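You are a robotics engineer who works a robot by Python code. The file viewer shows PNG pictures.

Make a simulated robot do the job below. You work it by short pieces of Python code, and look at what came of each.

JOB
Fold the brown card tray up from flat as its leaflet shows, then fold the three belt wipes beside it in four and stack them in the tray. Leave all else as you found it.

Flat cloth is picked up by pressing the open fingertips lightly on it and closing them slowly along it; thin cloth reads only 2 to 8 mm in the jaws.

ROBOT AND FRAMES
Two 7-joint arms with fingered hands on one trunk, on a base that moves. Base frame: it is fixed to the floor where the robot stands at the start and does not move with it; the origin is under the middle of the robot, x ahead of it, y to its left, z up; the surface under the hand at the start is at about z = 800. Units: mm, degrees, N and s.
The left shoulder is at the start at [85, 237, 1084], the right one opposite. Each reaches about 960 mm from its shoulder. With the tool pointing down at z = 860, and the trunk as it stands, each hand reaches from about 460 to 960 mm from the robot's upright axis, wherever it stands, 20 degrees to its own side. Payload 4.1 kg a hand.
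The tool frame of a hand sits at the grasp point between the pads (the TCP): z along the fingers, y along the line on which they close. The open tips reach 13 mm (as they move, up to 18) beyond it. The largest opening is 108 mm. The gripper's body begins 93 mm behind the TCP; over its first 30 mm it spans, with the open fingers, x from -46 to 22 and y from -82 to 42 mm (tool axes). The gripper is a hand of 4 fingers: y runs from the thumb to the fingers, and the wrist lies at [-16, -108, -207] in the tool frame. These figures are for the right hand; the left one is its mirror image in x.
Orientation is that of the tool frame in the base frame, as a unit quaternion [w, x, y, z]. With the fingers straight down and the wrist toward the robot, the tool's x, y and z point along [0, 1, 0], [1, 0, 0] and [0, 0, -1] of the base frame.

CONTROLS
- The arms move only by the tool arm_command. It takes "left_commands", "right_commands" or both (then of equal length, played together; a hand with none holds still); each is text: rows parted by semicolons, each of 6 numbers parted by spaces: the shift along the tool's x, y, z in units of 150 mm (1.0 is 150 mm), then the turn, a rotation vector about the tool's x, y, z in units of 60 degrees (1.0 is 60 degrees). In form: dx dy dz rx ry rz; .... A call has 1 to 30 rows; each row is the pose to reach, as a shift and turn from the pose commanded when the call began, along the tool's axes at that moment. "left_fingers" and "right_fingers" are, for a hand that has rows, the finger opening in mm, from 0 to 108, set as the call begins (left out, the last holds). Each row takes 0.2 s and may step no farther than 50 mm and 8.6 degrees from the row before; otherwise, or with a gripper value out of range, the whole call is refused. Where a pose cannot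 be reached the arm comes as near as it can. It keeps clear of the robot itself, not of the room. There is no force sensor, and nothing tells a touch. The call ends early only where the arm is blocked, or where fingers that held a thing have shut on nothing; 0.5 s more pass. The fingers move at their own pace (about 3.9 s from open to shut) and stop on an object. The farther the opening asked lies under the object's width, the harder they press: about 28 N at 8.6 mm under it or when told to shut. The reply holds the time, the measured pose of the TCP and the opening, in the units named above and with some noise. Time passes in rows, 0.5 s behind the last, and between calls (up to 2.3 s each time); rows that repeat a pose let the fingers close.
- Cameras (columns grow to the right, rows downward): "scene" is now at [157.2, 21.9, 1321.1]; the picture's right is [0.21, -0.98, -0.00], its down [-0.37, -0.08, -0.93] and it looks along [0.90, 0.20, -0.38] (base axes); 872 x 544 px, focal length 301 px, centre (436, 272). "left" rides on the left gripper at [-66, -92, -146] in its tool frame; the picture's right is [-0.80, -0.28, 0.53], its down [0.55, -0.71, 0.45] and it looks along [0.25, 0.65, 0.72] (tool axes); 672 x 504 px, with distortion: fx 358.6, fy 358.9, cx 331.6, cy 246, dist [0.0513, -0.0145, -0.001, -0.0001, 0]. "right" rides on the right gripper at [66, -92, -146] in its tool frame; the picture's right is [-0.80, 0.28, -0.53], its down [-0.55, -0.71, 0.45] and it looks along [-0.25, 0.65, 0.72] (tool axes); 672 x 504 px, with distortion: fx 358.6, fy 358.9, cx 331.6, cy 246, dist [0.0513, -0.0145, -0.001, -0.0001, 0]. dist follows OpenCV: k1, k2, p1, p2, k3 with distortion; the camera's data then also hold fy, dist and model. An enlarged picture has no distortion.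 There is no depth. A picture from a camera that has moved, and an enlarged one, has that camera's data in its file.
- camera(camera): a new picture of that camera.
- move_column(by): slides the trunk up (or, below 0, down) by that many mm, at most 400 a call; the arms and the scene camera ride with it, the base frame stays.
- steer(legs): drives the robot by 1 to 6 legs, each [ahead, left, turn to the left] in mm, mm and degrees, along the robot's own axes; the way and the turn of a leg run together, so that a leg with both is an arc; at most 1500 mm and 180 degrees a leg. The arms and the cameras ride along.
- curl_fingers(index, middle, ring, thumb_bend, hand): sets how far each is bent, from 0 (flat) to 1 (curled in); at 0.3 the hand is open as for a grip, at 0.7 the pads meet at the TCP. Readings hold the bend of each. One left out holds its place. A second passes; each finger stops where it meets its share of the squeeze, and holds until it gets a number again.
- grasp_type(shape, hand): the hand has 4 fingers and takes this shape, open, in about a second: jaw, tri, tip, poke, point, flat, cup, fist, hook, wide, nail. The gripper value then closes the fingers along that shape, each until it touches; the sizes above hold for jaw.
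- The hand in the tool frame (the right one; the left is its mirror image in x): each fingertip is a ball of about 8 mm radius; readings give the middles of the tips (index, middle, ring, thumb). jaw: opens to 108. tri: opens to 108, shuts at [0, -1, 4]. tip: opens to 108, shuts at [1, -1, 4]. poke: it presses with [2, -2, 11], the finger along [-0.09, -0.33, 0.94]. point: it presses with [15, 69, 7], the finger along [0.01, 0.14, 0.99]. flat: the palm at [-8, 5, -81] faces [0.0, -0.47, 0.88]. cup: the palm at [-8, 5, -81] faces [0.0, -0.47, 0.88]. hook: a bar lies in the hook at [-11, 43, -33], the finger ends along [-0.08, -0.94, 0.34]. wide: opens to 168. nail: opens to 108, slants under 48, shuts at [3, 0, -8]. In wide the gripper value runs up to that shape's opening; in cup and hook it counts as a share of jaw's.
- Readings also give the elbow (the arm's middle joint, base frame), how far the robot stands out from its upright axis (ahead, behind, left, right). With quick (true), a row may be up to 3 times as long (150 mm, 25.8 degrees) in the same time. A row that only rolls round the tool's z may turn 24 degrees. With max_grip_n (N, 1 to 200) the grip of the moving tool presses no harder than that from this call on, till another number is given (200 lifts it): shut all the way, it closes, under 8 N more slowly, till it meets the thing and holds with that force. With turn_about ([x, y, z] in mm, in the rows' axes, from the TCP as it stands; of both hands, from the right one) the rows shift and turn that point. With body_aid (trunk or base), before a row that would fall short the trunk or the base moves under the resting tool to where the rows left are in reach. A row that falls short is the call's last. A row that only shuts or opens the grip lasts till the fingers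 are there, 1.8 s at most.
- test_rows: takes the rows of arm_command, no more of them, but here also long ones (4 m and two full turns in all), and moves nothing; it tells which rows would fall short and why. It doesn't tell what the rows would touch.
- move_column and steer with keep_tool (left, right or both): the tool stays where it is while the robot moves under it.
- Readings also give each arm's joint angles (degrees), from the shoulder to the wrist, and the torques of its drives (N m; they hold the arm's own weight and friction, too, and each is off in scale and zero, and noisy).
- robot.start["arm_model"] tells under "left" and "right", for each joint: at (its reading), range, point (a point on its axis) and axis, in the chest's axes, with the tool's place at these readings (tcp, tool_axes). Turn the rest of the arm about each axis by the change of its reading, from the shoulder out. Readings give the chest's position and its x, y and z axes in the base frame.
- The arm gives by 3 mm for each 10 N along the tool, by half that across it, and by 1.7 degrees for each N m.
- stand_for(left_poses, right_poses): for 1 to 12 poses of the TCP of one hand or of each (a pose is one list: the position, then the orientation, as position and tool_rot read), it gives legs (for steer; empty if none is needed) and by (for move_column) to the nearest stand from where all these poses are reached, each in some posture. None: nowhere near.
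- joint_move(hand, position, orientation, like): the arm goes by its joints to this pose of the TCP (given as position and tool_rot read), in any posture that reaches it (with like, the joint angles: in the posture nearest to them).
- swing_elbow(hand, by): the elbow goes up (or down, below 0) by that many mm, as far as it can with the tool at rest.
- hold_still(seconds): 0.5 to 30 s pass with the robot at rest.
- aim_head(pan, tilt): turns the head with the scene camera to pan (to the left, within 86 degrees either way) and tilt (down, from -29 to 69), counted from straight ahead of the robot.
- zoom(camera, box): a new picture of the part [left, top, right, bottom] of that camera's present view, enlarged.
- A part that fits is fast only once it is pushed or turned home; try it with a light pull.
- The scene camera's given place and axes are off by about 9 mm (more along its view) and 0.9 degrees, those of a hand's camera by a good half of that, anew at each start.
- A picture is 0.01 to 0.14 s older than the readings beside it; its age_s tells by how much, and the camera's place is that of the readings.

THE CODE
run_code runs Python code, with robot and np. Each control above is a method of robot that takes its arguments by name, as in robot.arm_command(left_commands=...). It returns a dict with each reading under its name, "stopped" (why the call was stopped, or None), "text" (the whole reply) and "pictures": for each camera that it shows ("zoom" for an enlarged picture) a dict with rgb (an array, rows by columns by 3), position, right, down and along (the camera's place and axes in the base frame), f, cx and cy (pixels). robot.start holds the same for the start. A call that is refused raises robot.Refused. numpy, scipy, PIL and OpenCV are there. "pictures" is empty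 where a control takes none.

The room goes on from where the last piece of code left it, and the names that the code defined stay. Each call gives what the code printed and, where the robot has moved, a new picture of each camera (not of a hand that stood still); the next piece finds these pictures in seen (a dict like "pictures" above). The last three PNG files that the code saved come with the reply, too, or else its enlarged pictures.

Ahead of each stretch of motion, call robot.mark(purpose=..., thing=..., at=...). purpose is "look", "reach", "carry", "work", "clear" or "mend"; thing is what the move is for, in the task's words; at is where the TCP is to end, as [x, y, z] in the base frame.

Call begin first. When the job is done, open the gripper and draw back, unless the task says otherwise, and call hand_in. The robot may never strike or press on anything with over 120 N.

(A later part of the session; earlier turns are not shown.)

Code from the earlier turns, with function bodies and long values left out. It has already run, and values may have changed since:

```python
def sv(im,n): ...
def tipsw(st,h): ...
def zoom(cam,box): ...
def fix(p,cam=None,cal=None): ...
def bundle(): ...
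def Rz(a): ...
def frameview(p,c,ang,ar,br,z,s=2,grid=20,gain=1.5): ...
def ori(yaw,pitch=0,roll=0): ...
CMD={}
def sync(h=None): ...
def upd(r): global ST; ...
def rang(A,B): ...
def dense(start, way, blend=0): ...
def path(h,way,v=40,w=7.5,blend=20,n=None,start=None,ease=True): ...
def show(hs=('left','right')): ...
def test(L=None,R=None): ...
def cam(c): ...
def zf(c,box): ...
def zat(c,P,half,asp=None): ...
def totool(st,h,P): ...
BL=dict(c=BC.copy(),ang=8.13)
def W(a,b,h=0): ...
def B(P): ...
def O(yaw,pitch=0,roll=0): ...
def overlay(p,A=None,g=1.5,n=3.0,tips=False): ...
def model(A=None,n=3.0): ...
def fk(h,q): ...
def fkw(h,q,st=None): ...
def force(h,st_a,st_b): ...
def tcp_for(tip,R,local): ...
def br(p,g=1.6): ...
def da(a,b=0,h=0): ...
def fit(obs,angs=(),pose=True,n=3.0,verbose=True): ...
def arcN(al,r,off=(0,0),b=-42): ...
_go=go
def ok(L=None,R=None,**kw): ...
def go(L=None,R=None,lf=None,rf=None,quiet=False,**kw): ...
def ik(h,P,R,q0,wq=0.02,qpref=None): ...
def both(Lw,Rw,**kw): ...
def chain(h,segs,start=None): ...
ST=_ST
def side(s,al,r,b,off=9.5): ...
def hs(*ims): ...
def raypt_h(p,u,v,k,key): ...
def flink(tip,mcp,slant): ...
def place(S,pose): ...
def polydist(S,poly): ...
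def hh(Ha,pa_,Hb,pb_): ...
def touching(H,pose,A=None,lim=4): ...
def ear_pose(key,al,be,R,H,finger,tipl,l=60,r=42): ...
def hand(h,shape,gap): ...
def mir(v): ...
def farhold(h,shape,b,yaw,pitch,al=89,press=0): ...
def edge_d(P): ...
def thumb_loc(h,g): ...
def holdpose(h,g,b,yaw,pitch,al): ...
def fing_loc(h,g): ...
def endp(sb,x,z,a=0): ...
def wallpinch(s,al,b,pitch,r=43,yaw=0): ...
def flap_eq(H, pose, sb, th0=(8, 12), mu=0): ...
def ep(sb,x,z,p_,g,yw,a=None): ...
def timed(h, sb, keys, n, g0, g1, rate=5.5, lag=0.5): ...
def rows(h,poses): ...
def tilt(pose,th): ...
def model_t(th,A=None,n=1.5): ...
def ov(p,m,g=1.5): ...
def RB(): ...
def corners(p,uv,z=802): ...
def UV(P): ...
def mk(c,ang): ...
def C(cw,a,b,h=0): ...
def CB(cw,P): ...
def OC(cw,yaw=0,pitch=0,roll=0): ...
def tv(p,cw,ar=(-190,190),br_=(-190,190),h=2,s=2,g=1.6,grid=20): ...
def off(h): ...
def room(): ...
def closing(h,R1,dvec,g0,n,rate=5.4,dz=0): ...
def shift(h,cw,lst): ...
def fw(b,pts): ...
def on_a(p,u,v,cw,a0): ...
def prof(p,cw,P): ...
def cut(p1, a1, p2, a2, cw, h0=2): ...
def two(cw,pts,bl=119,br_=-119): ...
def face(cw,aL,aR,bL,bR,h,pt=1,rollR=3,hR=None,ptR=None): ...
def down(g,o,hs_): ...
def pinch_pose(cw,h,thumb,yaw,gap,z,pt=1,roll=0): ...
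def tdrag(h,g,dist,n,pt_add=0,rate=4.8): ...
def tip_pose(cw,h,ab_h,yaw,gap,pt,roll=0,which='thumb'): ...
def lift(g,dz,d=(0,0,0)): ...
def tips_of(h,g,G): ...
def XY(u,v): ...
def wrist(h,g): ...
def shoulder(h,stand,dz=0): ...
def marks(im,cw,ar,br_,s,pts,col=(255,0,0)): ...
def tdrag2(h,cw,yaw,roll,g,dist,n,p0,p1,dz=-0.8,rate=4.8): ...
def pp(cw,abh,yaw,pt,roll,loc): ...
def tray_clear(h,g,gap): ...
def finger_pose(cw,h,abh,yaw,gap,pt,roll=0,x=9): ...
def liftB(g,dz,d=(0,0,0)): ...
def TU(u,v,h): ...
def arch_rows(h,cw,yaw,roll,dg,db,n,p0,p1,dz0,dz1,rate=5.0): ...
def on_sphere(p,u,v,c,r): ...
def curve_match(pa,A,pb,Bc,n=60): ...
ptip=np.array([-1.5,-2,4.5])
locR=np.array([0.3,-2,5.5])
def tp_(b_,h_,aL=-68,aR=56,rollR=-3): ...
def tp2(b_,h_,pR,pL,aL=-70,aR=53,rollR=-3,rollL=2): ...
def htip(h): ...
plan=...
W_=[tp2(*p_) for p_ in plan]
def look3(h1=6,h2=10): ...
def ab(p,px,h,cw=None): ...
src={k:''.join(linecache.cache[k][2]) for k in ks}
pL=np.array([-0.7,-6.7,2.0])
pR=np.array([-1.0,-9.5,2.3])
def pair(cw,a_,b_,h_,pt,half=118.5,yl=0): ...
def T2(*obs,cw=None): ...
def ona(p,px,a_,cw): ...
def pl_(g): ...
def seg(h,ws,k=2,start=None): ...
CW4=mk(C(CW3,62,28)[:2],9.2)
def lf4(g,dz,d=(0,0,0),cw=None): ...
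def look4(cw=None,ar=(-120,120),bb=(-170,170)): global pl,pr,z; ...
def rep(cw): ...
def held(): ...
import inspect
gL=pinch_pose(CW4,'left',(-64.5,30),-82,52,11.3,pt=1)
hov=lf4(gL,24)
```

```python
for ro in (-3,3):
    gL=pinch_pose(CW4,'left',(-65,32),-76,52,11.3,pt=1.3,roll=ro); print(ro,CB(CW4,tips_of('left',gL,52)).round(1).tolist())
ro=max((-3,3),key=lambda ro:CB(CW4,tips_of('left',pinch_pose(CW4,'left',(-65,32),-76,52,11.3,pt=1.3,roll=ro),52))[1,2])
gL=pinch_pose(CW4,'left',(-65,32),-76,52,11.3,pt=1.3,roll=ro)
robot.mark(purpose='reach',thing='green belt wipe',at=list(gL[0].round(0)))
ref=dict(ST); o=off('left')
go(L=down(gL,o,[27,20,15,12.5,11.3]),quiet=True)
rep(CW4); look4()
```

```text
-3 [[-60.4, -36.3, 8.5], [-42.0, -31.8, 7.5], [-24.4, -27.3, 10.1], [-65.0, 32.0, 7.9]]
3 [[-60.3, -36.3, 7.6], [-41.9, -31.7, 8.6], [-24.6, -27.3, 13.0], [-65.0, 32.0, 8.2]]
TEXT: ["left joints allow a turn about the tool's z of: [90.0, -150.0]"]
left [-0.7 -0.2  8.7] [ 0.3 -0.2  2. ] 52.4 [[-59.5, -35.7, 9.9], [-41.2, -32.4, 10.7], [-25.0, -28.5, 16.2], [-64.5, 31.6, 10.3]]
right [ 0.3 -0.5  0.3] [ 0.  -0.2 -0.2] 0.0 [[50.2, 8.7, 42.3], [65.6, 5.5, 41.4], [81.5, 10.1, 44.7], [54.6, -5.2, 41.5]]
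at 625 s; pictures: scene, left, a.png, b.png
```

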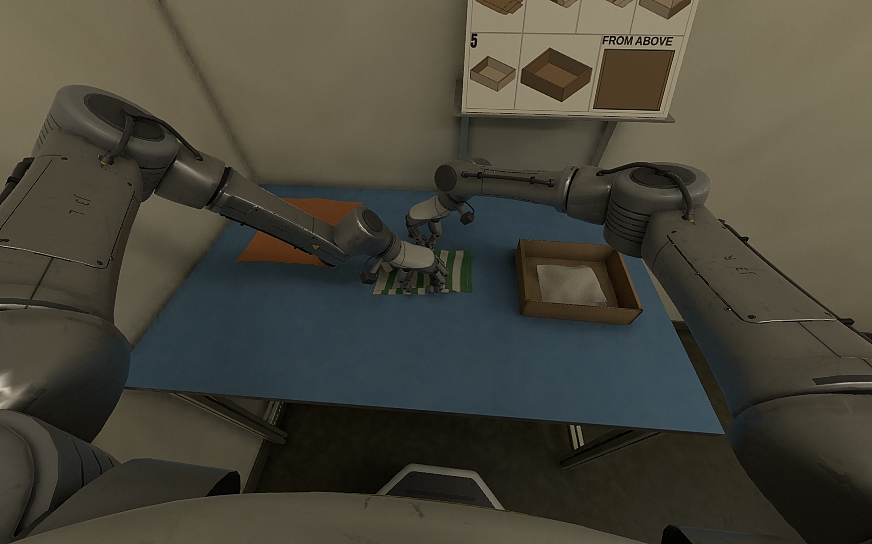

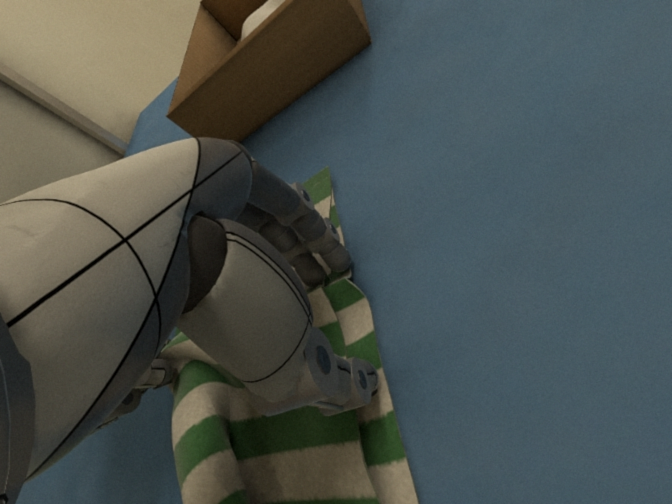

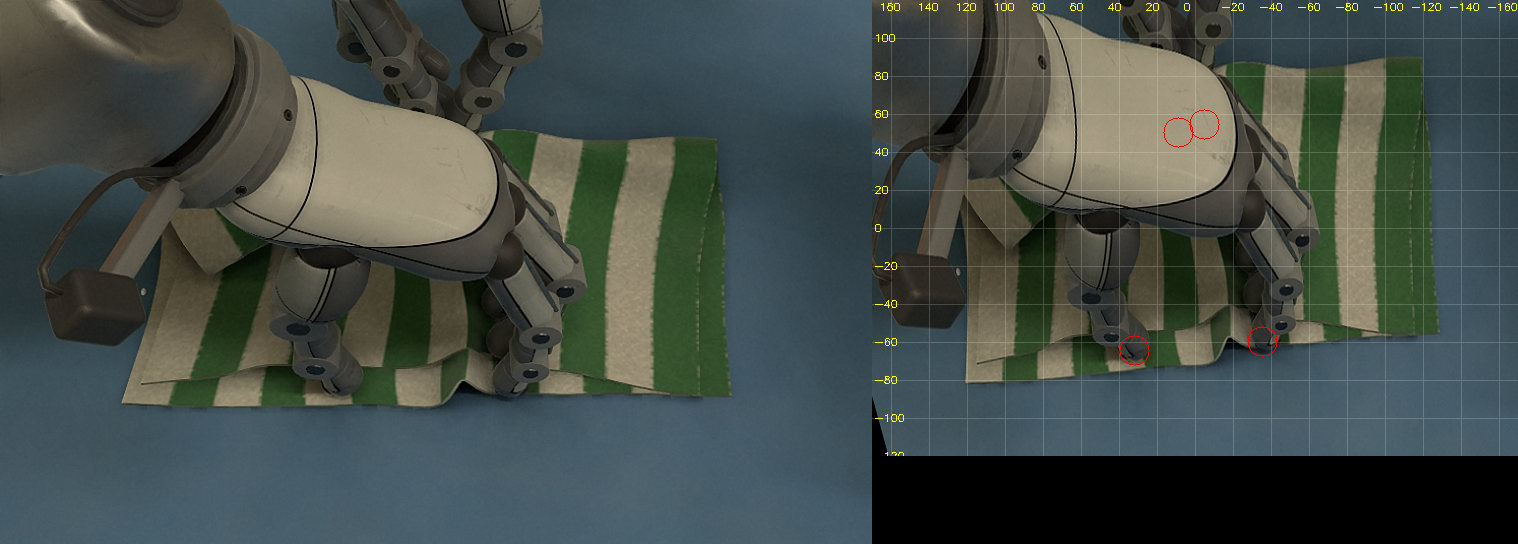

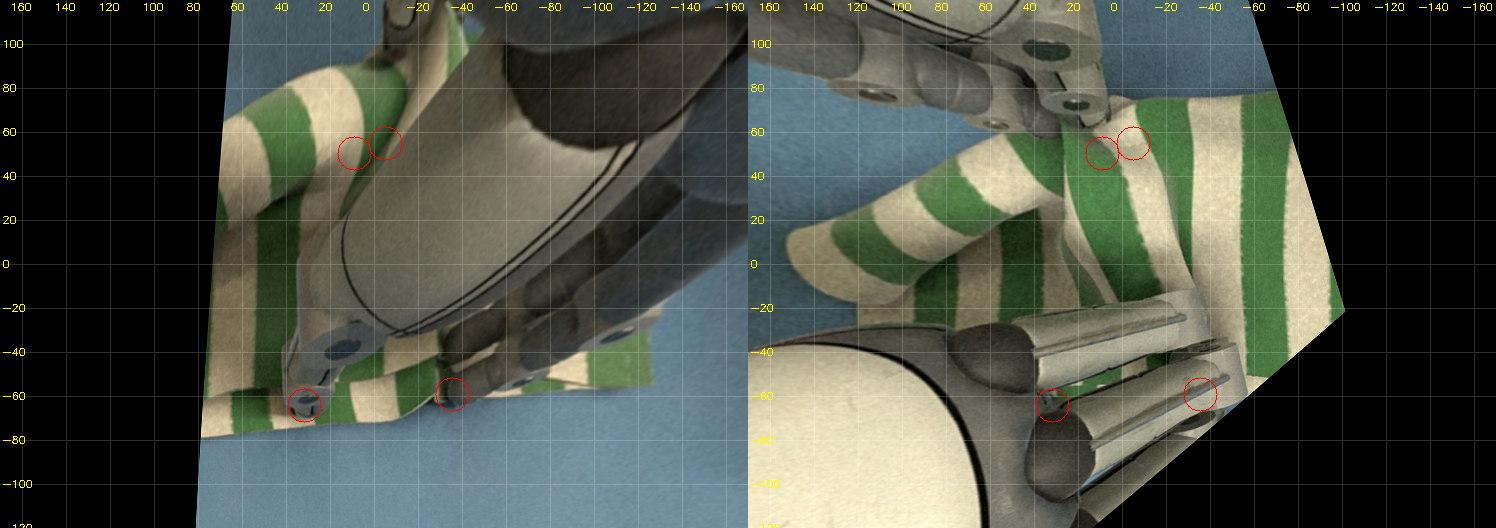

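```python
rw=tdrag2('left',CW4,-76,3,52,25,13,1.3,3.0,dz=-0.8)
robot.mark(purpose='work',thing='green belt wipe',at=list(rw[-1][0].round(0)))
try:
    go(L=rw,lf=0,quiet=True,max_grip_n=200)
except RuntimeError as e:
    print(e); sync('left')
rep(CW4); held(); look4()
```

```text
TEXT: ["left joints allow a turn about the tool's z of: [70.0, -150.0]"]
left [-1.   1.7  7.3] [0.3 1.6 2.6] 0.0 [[-61.6, -24.6, 8.9], [-42.7, -24.0, 10.9], [-26.9, -18.8, 15.5], [-56.5, -8.6, 10.6]]
right [-0.1 -0.6  1. ] [-0.1  0.1  0. ] 0.0 [[50.2, 9.0, 42.5], [65.6, 5.8, 41.6], [81.5, 10.5, 44.9], [54.5, -4.9, 41.8]]
left thumb-index 16.8 thumb-middle 20.6
right thumb-index 14.6 thumb-middle 15.4
at 628 s; pictures: scene, left, a.png, b.png
```

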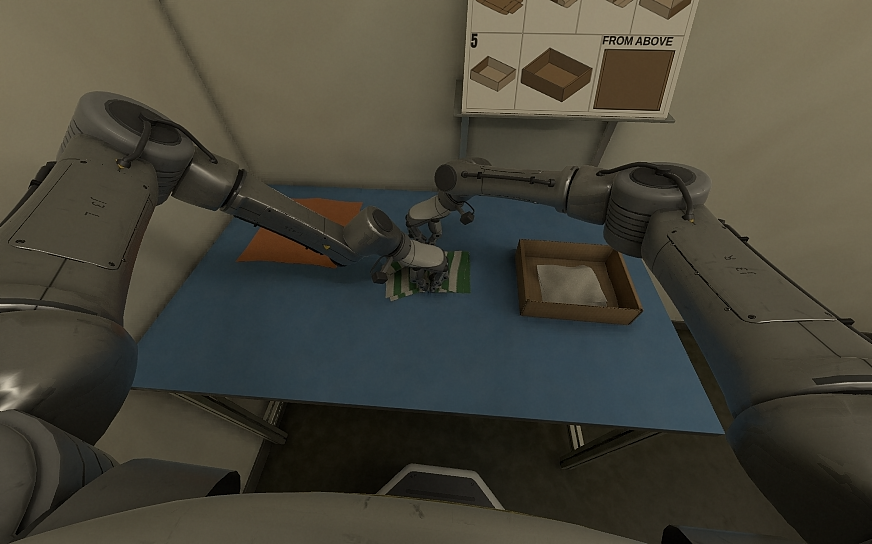

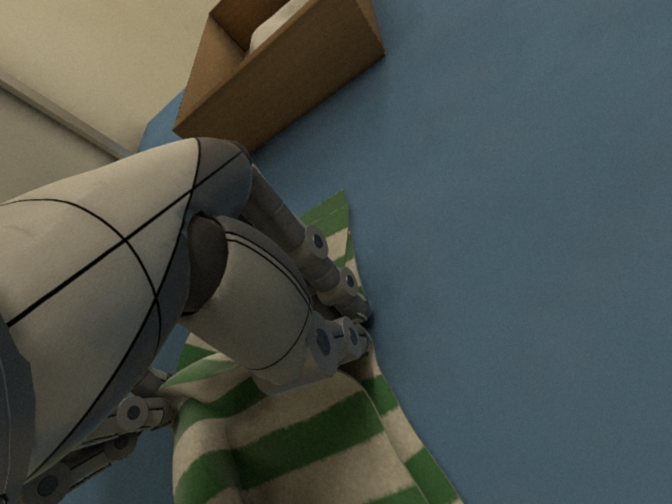

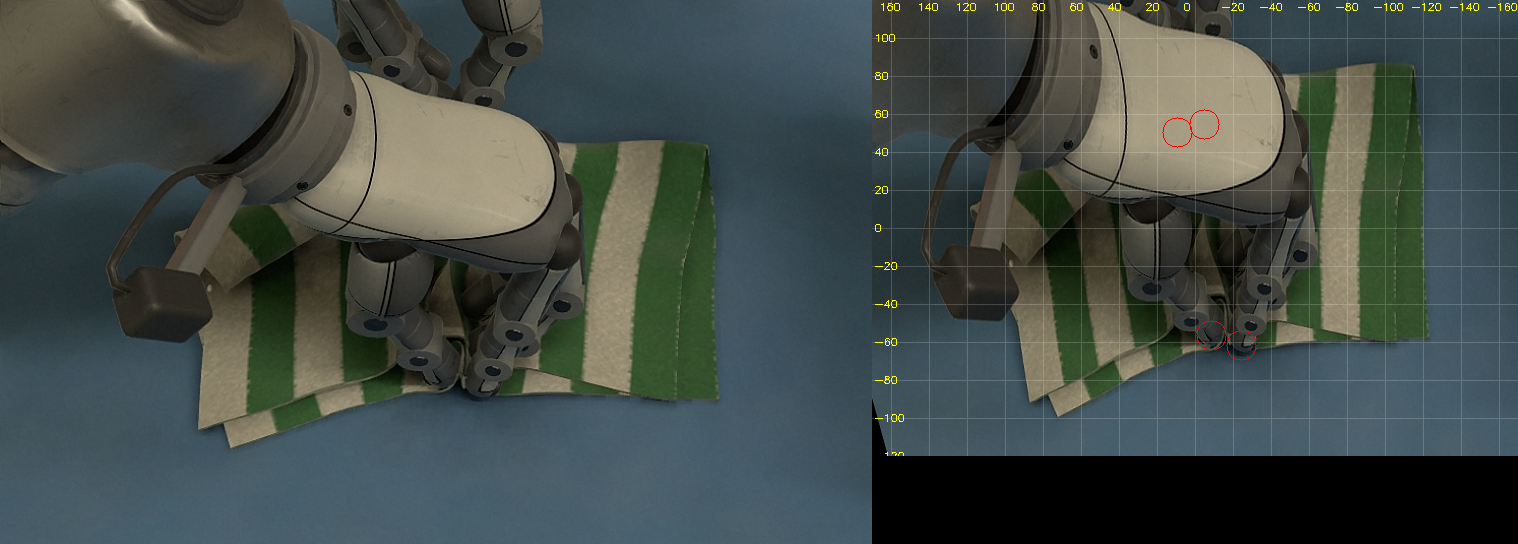

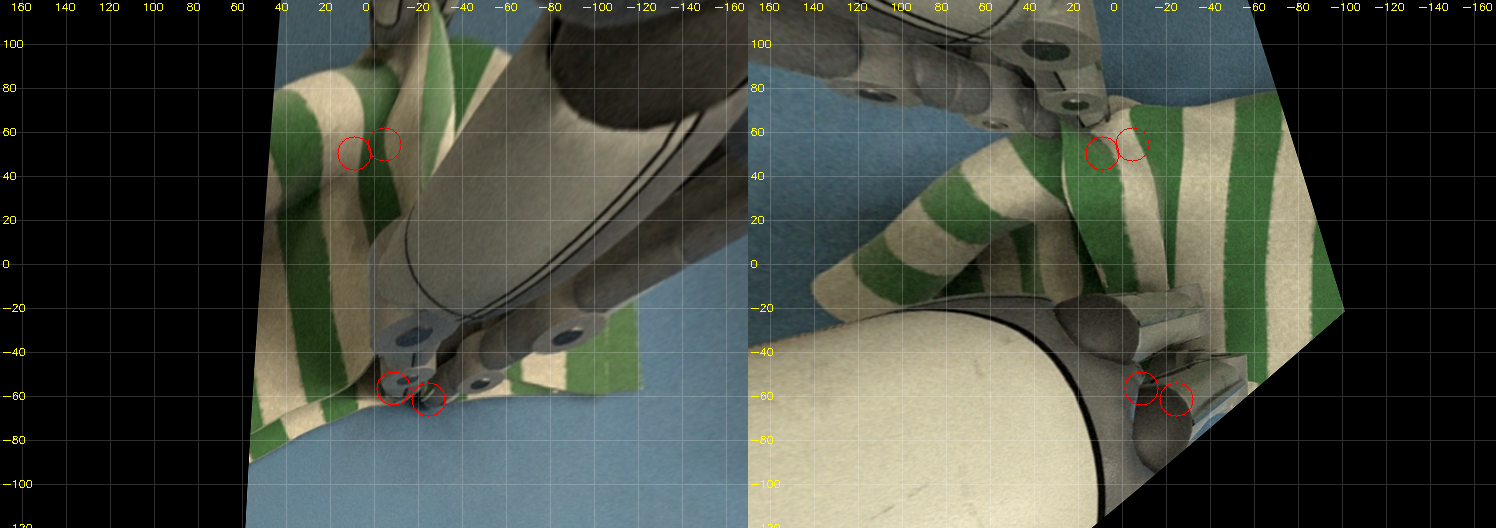

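```python
z1=zat('scene',C(CW4,-55,-15,15),70); z2=zat('left',C(CW4,-55,-5,12),55)
sv(hs(br(z1,2.0),br(z2,1.8)),'a.png')
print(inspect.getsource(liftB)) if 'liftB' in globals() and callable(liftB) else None
print(type(W_), len(W_))
for k in ('left','right'): print(k,CB(CW4,CMD[k][0]).round(1))
```

```text
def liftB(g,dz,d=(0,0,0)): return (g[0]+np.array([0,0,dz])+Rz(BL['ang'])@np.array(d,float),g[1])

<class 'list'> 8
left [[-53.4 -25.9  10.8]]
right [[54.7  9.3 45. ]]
at 628 s; pictures: a.png
```

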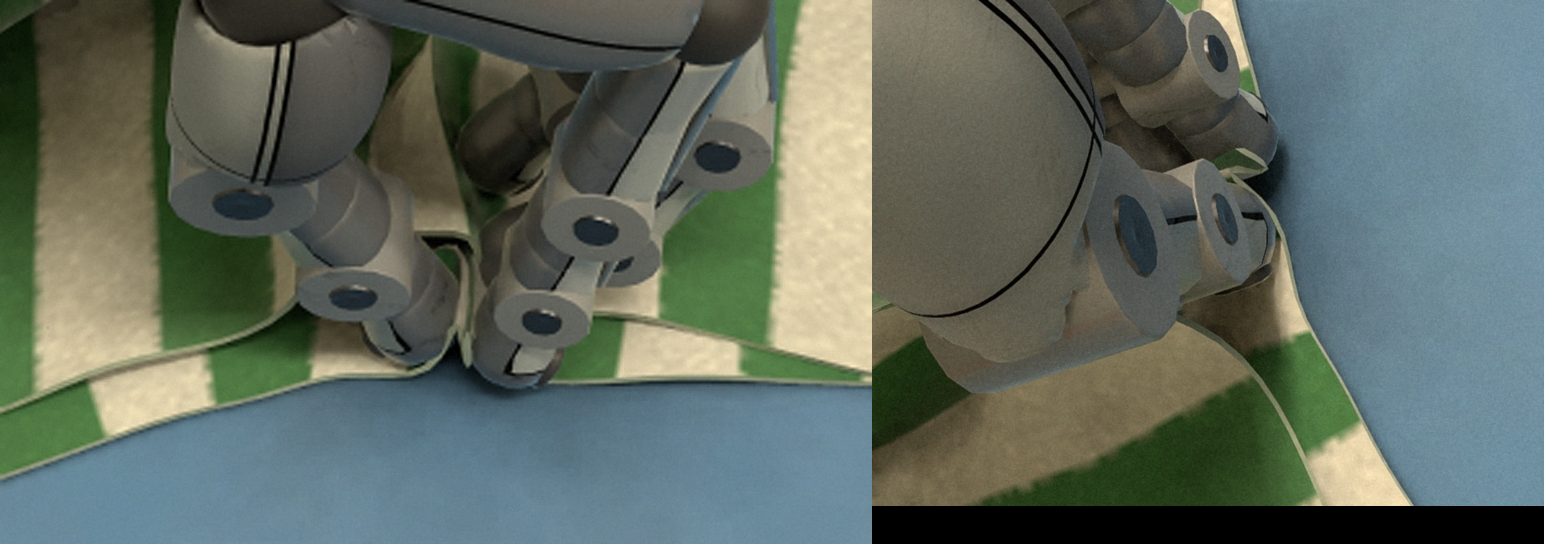

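```python
t=np.array(ST['left_fingertips']); print(t); locL=(t[3]+(0.6*t[0]+0.4*t[1]))/2; print(locL)
print(CB(BL,CMD['left'][0]+CMD['left'][1]@locL),CB(BL,CMD['right'][0]+CMD['right'][1]@locR), BL,CW4)
```

```text
[[ -8.8  -2.2   3.9]
 [  9.7   1.9   3.2]
 [ 26.6   1.   -0.5]
 [  0.1 -16.3   2. ]]
[-0.65 -8.43  2.81]
[[-41.67696499 339.82424361   7.52253288]] [[ 68.57986938 365.50592118  39.46593286]] {'c': array([ 698.71845095, -124.99344036]), 'ang': np.float64(9.045093469117587)} {'c': array([656.43668688, 230.72207837]), 'ang': 9.2}
at 628 s; pictures: none, as the robot has not moved
```

```python
def tp3(b_,h_,pR_,pL_,aL=-68,aR=52,rollR=-3,rollL=2,dhL=0,dbL=0): return pp(BL,(aL,b_+dbL,h_+dhL),-90,pL_,rollL,locL),pp(BL,(aR,b_,h_),90,pR_,rollR,locR)
for b_,h_,pr_,pl_ in [(-46,21,10,-2),(-60,28,10,-2),(-68,28,8,0),(-68,28,0,5),(-72,28,0,5),(-75,30,-5,10)]:
    gl,gr=tp3(b_,h_,pr_,pl_)
    print(b_,h_,pr_,pl_,'L',tray_clear('left',gl,0),tray_clear('left',gl,34),'\n      R',tray_clear('right',gr,0),tray_clear('right',gr,34),'hh',round(hh(hand('left','jaw',0),gl,hand('right','jaw',0),gr)))
z=zat('scene',C(BL,0,0,10),170); sv(hs(br(z,1.5),tv(z,BL,(-110,110),(-130,130),h=7,s=2.4,g=1.5)),'a.png')
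```

```text
-46 21 10 -2 L {'near': 7, 'far': 125, 'left': 115, 'right': 17, 'floor': 11} {'near': 7, 'far': 125, 'left': 115, 'right': 9, 'floor': 10} 
      R {'near': 99, 'far': 7, 'left': 126, 'right': 22, 'floor': 14} {'near': 99, 'far': 7, 'left': 111, 'right': 16, 'floor': 11} hh 55
-60 28 10 -2 L {'near': 8, 'far': 126, 'left': 128, 'right': 4, 'floor': 18} {'near': 8, 'far': 126, 'left': 128, 'right': -5, 'floor': 17} 
      R {'near': 110, 'far': 7, 'left': 140, 'right': 13, 'floor': 21} {'near': 110, 'far': 7, 'left': 125, 'right': 6, 'floor': 18} hh 55
-68 28 8 0 L {'near': 8, 'far': 126, 'left': 127, 'right': -2, 'floor': 19} {'near': 8, 'far': 126, 'left': 127, 'right': -9, 'floor': 19} 
      R {'near': 114, 'far': 7, 'left': 147, 'right': 8, 'floor': 21} {'near': 114, 'far': 7, 'left': 132, 'right': 0, 'floor': 19} hh 55
-68 28 0 5 L {'near': 8, 'far': 126, 'left': 113, 'right': 2, 'floor': 19} {'near': 8, 'far': 126, 'left': 113, 'right': -9, 'floor': 18} 
      R {'near': 119, 'far': 7, 'left': 140, 'right': 15, 'floor': 21} {'near': 119, 'far': 7, 'left': 130, 'right': 6, 'floor': 21} hh 55
-72 28 0 5 L {'near': 8, 'far': 126, 'left': 116, 'right': -2, 'floor': 19} {'near': 8, 'far': 126, 'left': 116, 'right': -9, 'floor': 18} 
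      R {'near': 120, 'far': 7, 'left': 144, 'right': 11, 'floor': 21} {'near': 120, 'far': 7, 'left': 134, 'right': 2, 'floor': 21} hh 55
-75 30 -5 10 L {'near': 8, 'far': 126, 'left': 104, 'right': -2, 'floor': 21} {'near': 9, 'far': 126, 'left': 104, 'right': -9, 'floor': 19} 
      R {'near': 125, 'far': 7, 'left': 142, 'right': 13, 'floor': 22} {'near': 125, 'far': 7, 'left': 135, 'right': 3, 'floor': 21} hh 55
at 628 s; pictures: a.png
```

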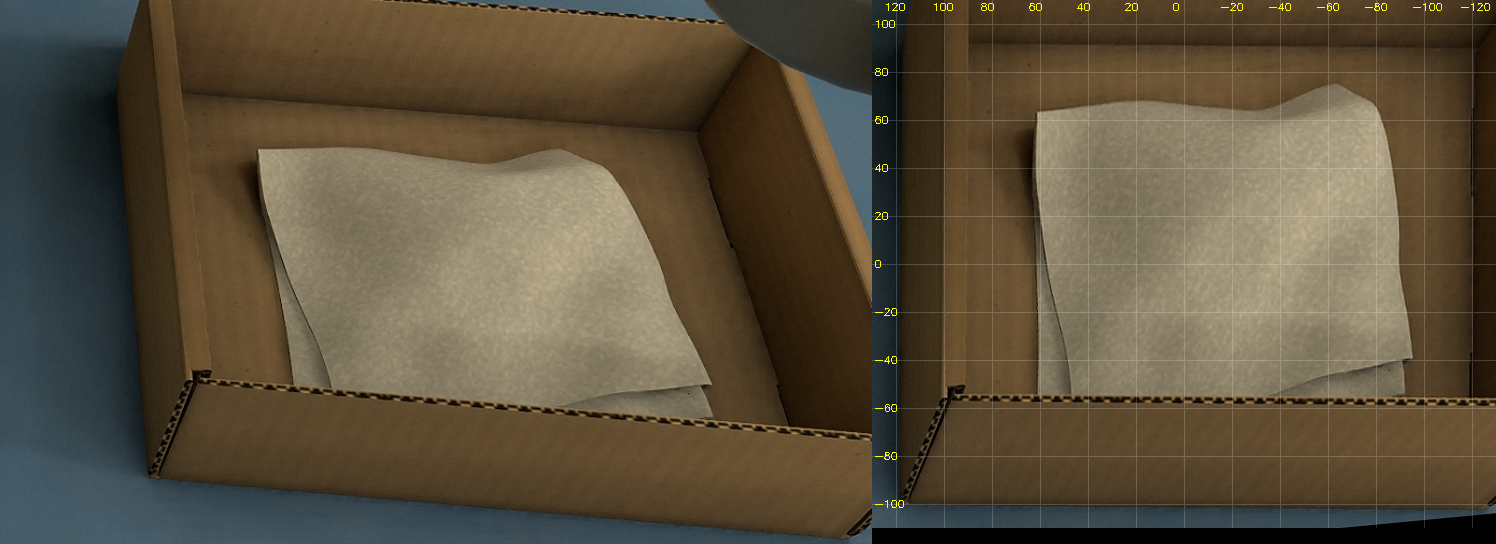

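```python
g1=tp3(352,75,6,0,aL=-48,aR=68,dhL=-18,dbL=-4); g2=tp3(335,172,20,-10,aL=-62,aR=58,dhL=-16)
Lp,Rp=both([g1[0],g2[0]],[g1[1],g2[1]],v=20,w=6,blend=25)
print(len(Lp),ok(Lp,Rp), min(hh(hand('left','jaw',0),a,hand('right','jaw',0),b) for a,b in zip(Lp,Rp)))
robot.mark(purpose='work',thing='green belt wipe',at=list(g2[0][0].round(0)))
go(L=Lp,R=Rp,quiet=True)
held()
z=zat('scene',C(BL,0,335,100),190); sv(br(z,1.6),'a.png')
```

```text
9 (True, ['every row is in reach']) 48.67235289795869
TEXT: ["left joints allow a turn about the tool's z of: [90.0, -30.0]", "right joints allow a turn about the tool's z of: [20.0, -140.0]"]
left thumb-index 16.0 thumb-middle 21.3
right thumb-index 14.6 thumb-middle 14.3
at 632 s; pictures: scene, right, left, a.png
```

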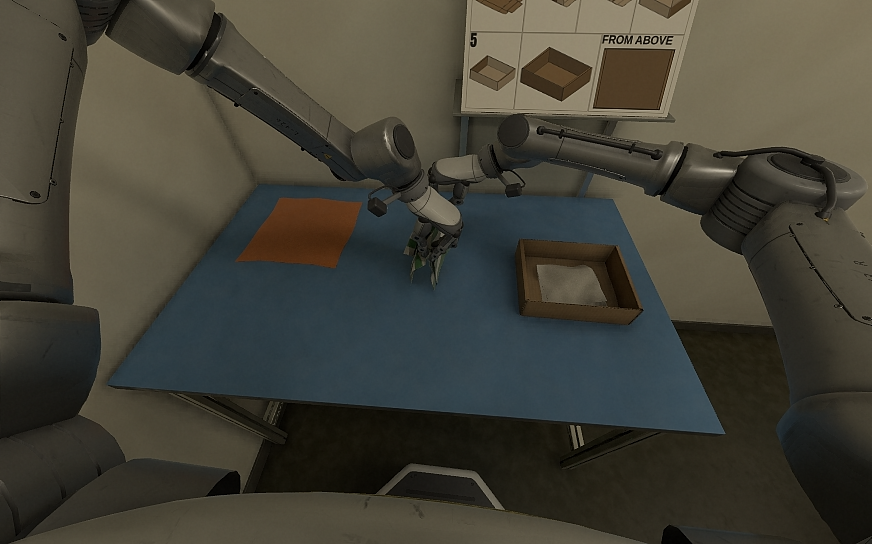

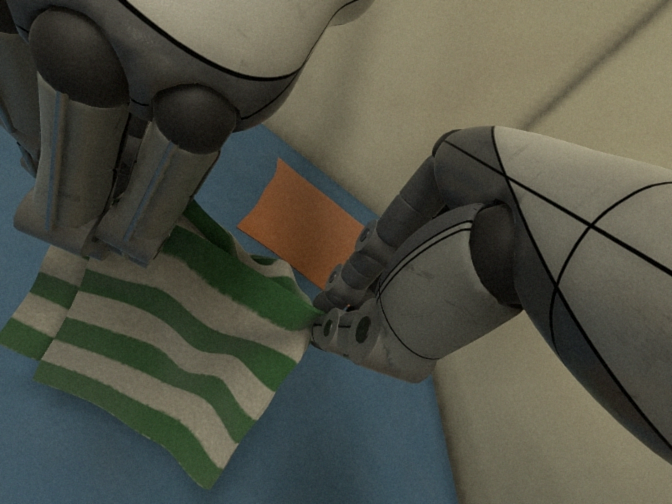

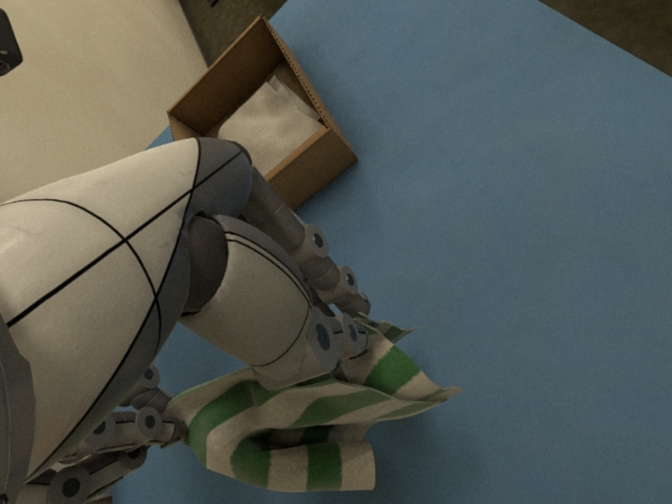

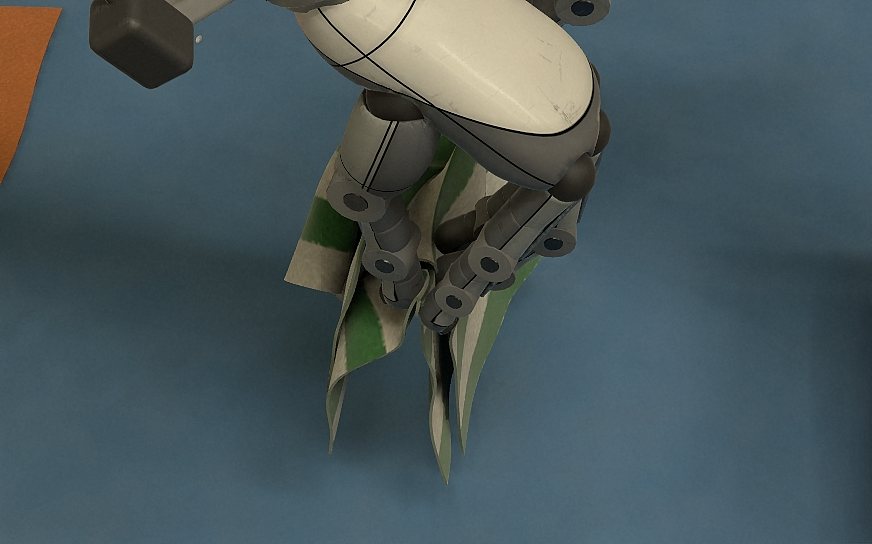

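```python
zs=zat('scene',C(BL,0,345,90),120); zl=zat('left',C(BL,0,355,100),110); zr=zat('right',C(BL,-10,335,100),130)
sv(br(zs,1.8),'a.png'); sv(br(zl,1.9),'b.png'); sv(br(zr,1.9),'c.png')
```

```text
at 634 s; pictures: a.png, b.png, c.png
```

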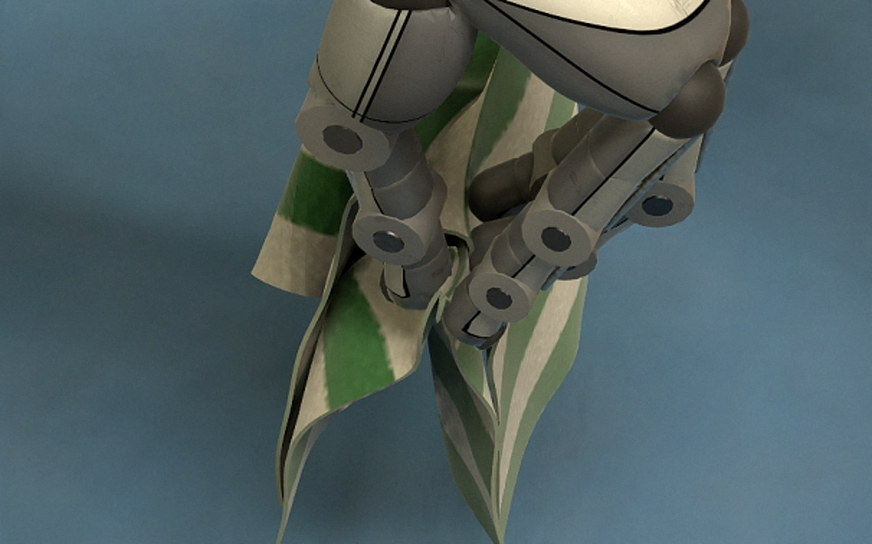

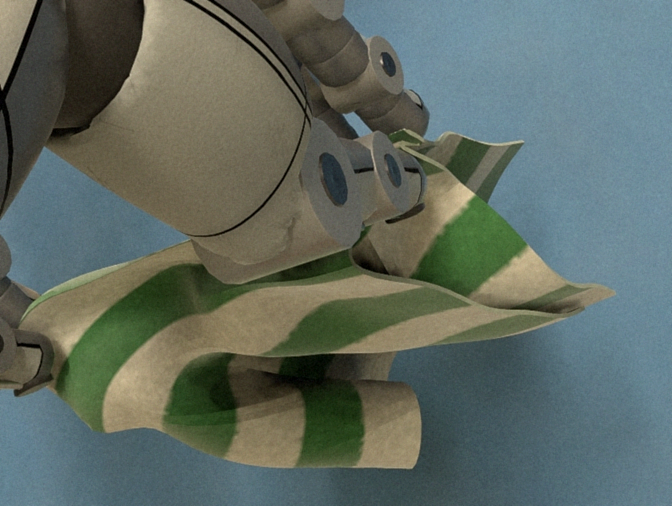

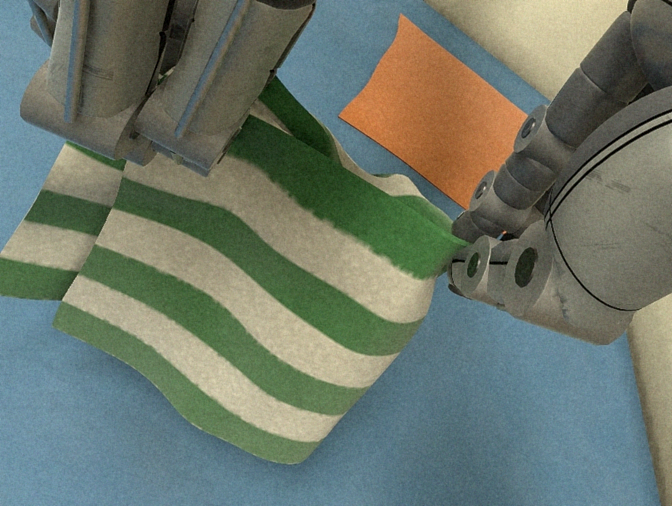

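```python
print(T2((zs,253,274),(zl,415,467),cw=BL), T2((zs,320,297),(zl,412,384),cw=BL))
print('green/white bound',T2((zs,279,216),(zl,357,466),cw=BL))
print('near-left corner',T2((zs,279,543),(zl,615,293),cw=BL))
ps=cam('scene'); pl=cam('left'); pr=cam('right')
zs2=zat('scene',C(BL,0,335,100),190)
print('near-right lower',T2((zs2,447,484),(pr,0,342),cw=BL),'near-right top',T2((zs2,464,456),(pr,35,378),cw=BL))
print(CB(BL,tipsw(ST,'left')).round(),CB(BL,tipsw(ST,'right')).round())
print([ab(zr,(297,463),h,BL) for h in (30,40,50)])
```

```text
([-1.9, 397.3, 87.1], [0.5, 0.5]) ([-13.8, 376.8, 92.3], [0.9, 0.9])
green/white bound ([9.9, 390.6, 99.0], [0.2, 0.2])
near-left corner ([-79.3, 379.3, 67.5], [0.3, 0.3])
near-right lower ([-68.5, 324.4, 38.9], [0.5, 0.5]) near-right top ([-44.0, 319.8, 28.0], [0.1, 0.1])
[[-69. 328. 154.]
 [-50. 324. 154.]
 [-34. 326. 157.]
 [-62. 342. 156.]] [[ 53. 335. 175.]
 [ 69. 328. 175.]
 [ 84. 335. 179.]
 [ 57. 322. 170.]]
[array([ 70., 314.]), array([ 67., 309.]), array([ 63., 305.])]
at 637 s; pictures: 1852_zoom.png
```

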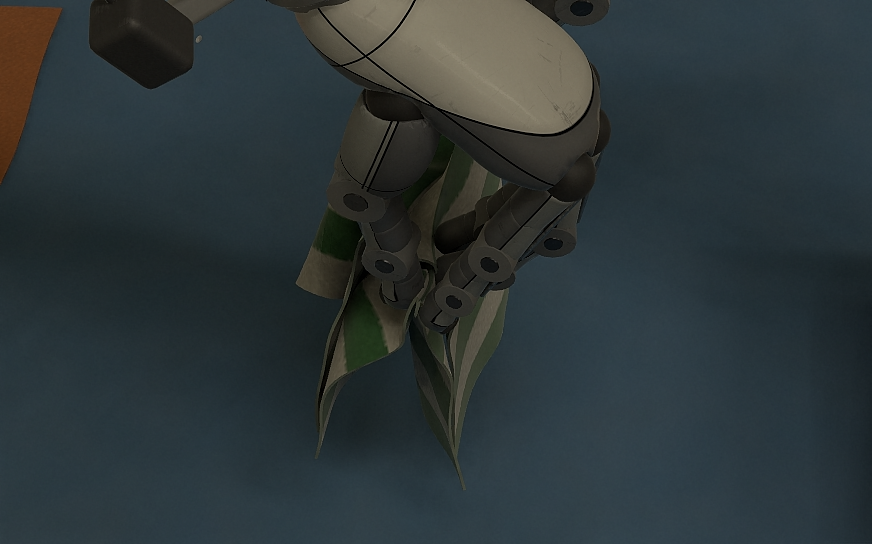

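```python
zs=zat('scene',C(BL,0,345,90),135); zl=zat('left',C(BL,0,355,100),110); zr=zat('right',C(BL,-10,335,100),130)
sv(hs(br(zs,1.8),br(zl,1.9)),'a.png'); sv(br(zr,1.9),'c.png')
```

```text
at 637 s; pictures: a.png, c.png
```

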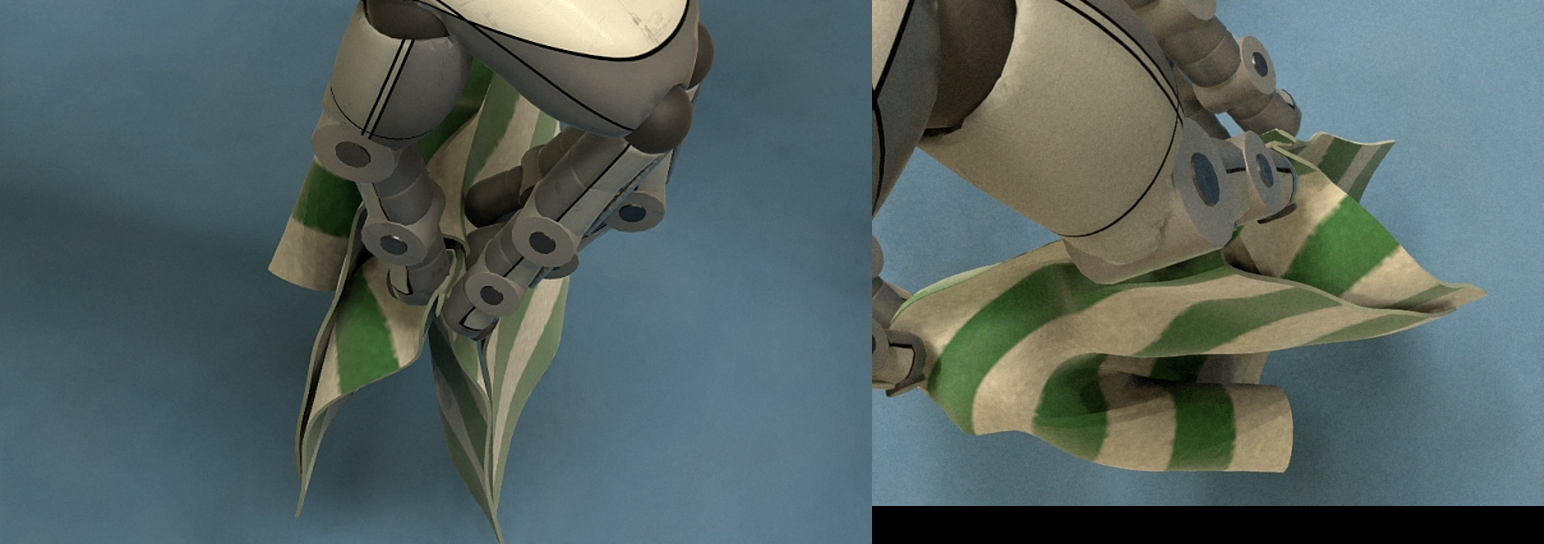

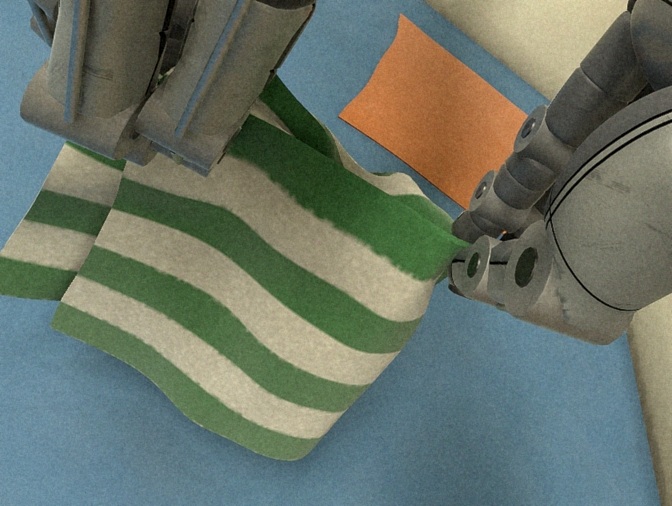

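```python
def tp4(La,Lb,Lh,pL_,rL,Ra,Rb,Rh,pR_,rR,yl=-90,yr=90): return pp(BL,(La,Lb,Lh),yl,pL_,rL,locL),pp(BL,(Ra,Rb,Rh),yr,pR_,rR,locR)
for rr in (-12,12):
    g=tp4(-40,335,245,0,2,52,335,168,0,rr); print(rr,(g[1][1][:,2]@Rz(BL['ang'])).round(2),(g[0][1][:,2]@Rz(BL['ang'])).round(2))
g=tp4(-40,335,245,0,12,52,335,168,0,-3);print((g[0][1][:,2]@Rz(BL['ang'])).round(2))
```

```text
-12 [ 0.21  0.   -0.98] [ 0.03  0.   -1.  ]
12 [-0.21 -0.   -0.98] [ 0.03  0.   -1.  ]
[ 0.21  0.   -0.98]
at 637 s; pictures: none, as the robot has not moved
```

```python
g1=tp4(-64,333,200,-3,2,52,333,168,8,-4); g2=tp4(-42,330,242,4,2,52,330,166,-4,-5)
Lp,Rp=both([g1[0],g2[0]],[g1[1],g2[1]],v=30,w=7,blend=15)
print(len(Lp),ok(Lp,Rp), [round(hh(hand('left','jaw',0),a,hand('right','jaw',0),b)) for a,b in zip(Lp,Rp)])
print([round(np.linalg.norm(a[0]+a[1]@locL-b[0]-b[1]@locR)) for a,b in zip(Lp,Rp)])
robot.mark(purpose='mend',thing='green belt wipe',at=list(g2[0][0].round(0)))
if min(hh(hand('left','jaw',0),a,hand('right','jaw',0),b) for a,b in zip(Lp,Rp))>15:
    go(L=Lp,R=Rp,quiet=True); held(); room()
    zs=zat('scene',C(BL,0,345,120),150); zl=zat('left',C(BL,10,355,120),120); zr=zat('right',C(BL,-10,335,120),130)
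    sv(hs(br(zs,1.8),br(zl,1.9)),'a.png'); sv(br(zr,1.9),'c.png')
```

```text
5 (True, ['every row is in reach']) [53, 47, 33, 20, 14]
[119, 119, 118, 119, 121]
at 637 s; pictures: scene
```

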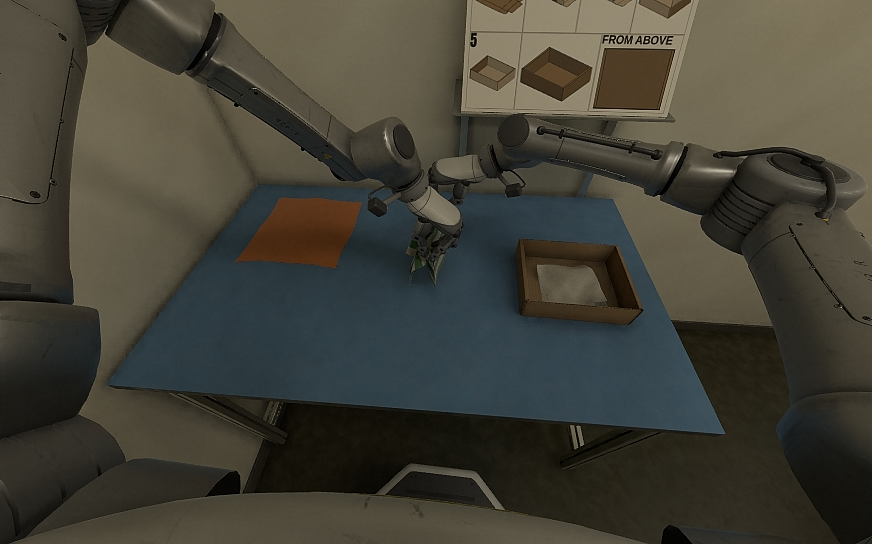

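```python
g1=tp4(-64,333,200,-3,2,52,333,168,8,-2); g2=tp4(-47,330,236,4,2,52,330,166,-4,0)
Lp,Rp=both([g1[0],g2[0]],[g1[1],g2[1]],v=30,w=7,blend=15)
cl=[round(hh(hand('left','jaw',0),a,hand('right','jaw',0),b)) for a,b in zip(Lp,Rp)]; print(cl)
robot.mark(purpose='mend',thing='green belt wipe',at=list(g2[0][0].round(0)))
if min(cl)>18:
    go(L=Lp,R=Rp,quiet=True); held(); room()
    zs=zat('scene',C(BL,0,345,120),150); zl=zat('left',C(BL,10,355,120),120); zr=zat('right',C(BL,-10,335,120),130)
    sv(hs(br(zs,1.8),br(zl,1.9)),'a.png'); sv(br(zr,1.9),'c.png')
```

```text
[54, 49, 36, 22, 16]
at 637 s; pictures: none, as the robot has not moved
```

```python
g1=tp4(-64,333,200,-3,5,52,333,168,8,0); g2=tp4(-47,330,236,4,8,52,330,166,-4,4)
Lp,Rp=both([g1[0],g2[0]],[g1[1],g2[1]],v=30,w=7,blend=15)
cl=[round(hh(hand('left','jaw',0),a,hand('right','jaw',0),b)) for a,b in zip(Lp,Rp)]; print(cl)
robot.mark(purpose='mend',thing='green belt wipe',at=list(g2[0][0].round(0)))
if min(cl)>=17:
    go(L=Lp,R=Rp,quiet=True); held(); room()
    zs=zat('scene',C(BL,0,345,120),150); zl=zat('left',C(BL,10,355,120),120); zr=zat('right',C(BL,-10,335,120),130)
    sv(hs(br(zs,1.8),br(zl,1.9)),'a.png'); sv(br(zr,1.9),'c.png')
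```

```text
[56, 51, 39, 27, 21]
TEXT: ["left joints allow a turn about the tool's z of: [80.0, -150.0]", "right joints allow a turn about the tool's z of: [30.0, -40.0]"]
left thumb-index 15.1 thumb-middle 21.0
right thumb-index 14.6 thumb-middle 14.3
elbows [[95.0, 927.0], [169.0, 224.0]] 1403.0 1255.0 stands out [750.0, 290.0, 500.0, 360.0]
at 639 s; pictures: scene, right, left, a.png, c.png
```

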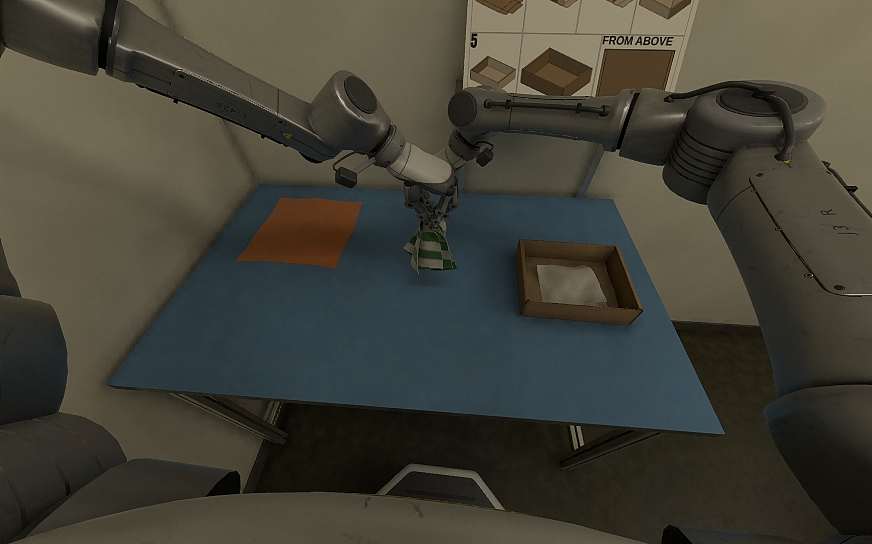

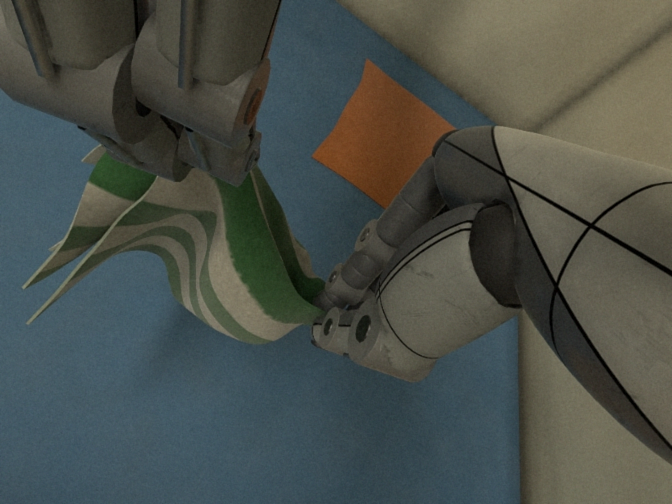

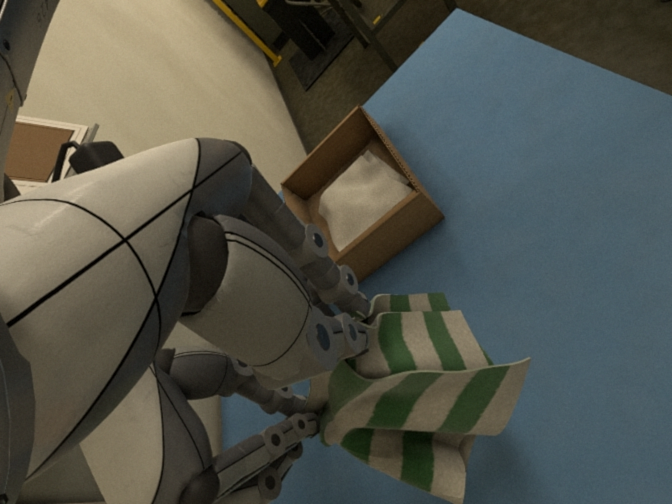

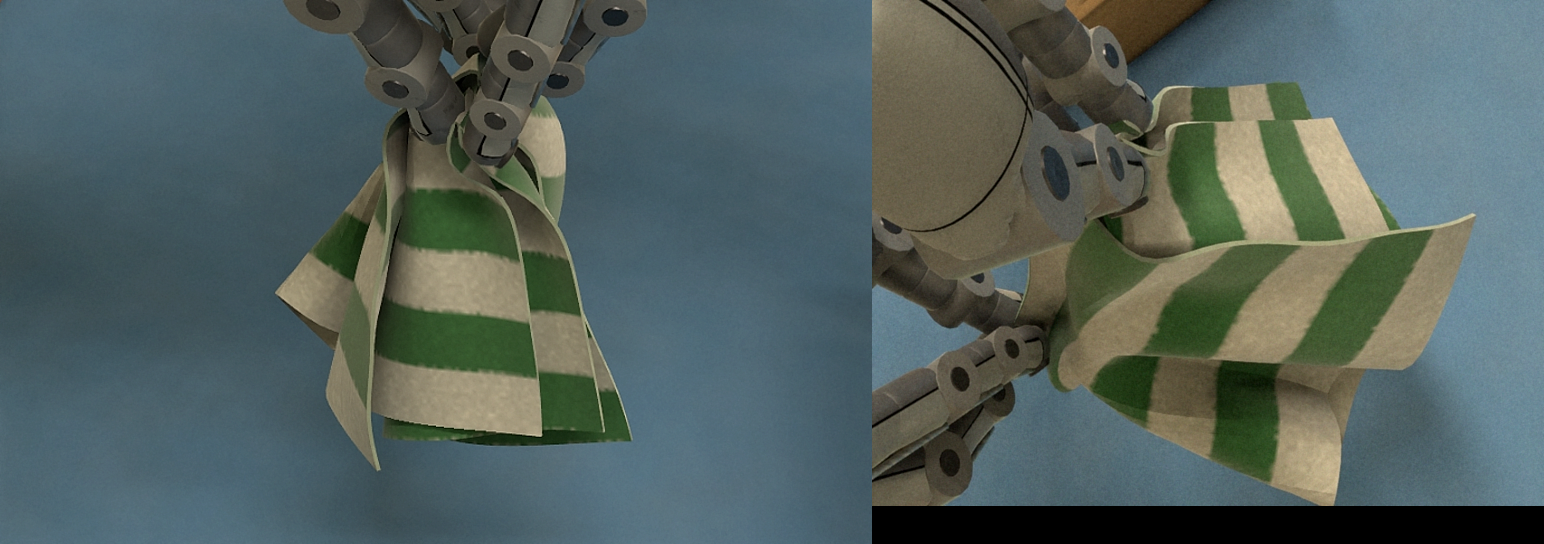

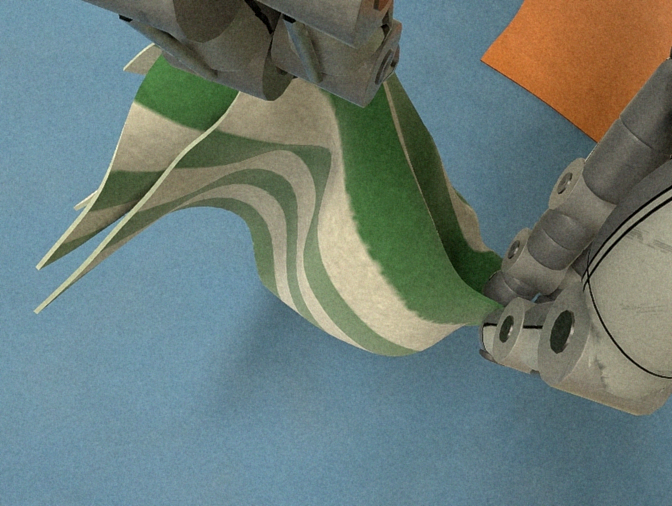

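```python
zs=zat('scene',C(BL,0,345,120),150); zl=zat('left',C(BL,10,385,100),120); pl=cam('left')
sv(hs(br(zs,1.8),br(zl,1.9)),'a.png')
print(T2((zs,276,293),(pl,463,503),cw=BL)); print(T2((zs,378,469),(pl,529,358),cw=BL),T2((zs,328,396),(pl,502,434),cw=BL),T2((zs,542,436),(pl,461,311),cw=BL))
```

```text
([-20.0, 398.9, 127.8], [0.5, 0.5])
([-99.1, 352.5, 136.6], [0.2, 0.2]) ([-58.1, 376.0, 120.7], [0.6, 0.6]) ([-79.1, 303.8, 133.4], [0.3, 0.3])
at 640 s; pictures: a.png
```

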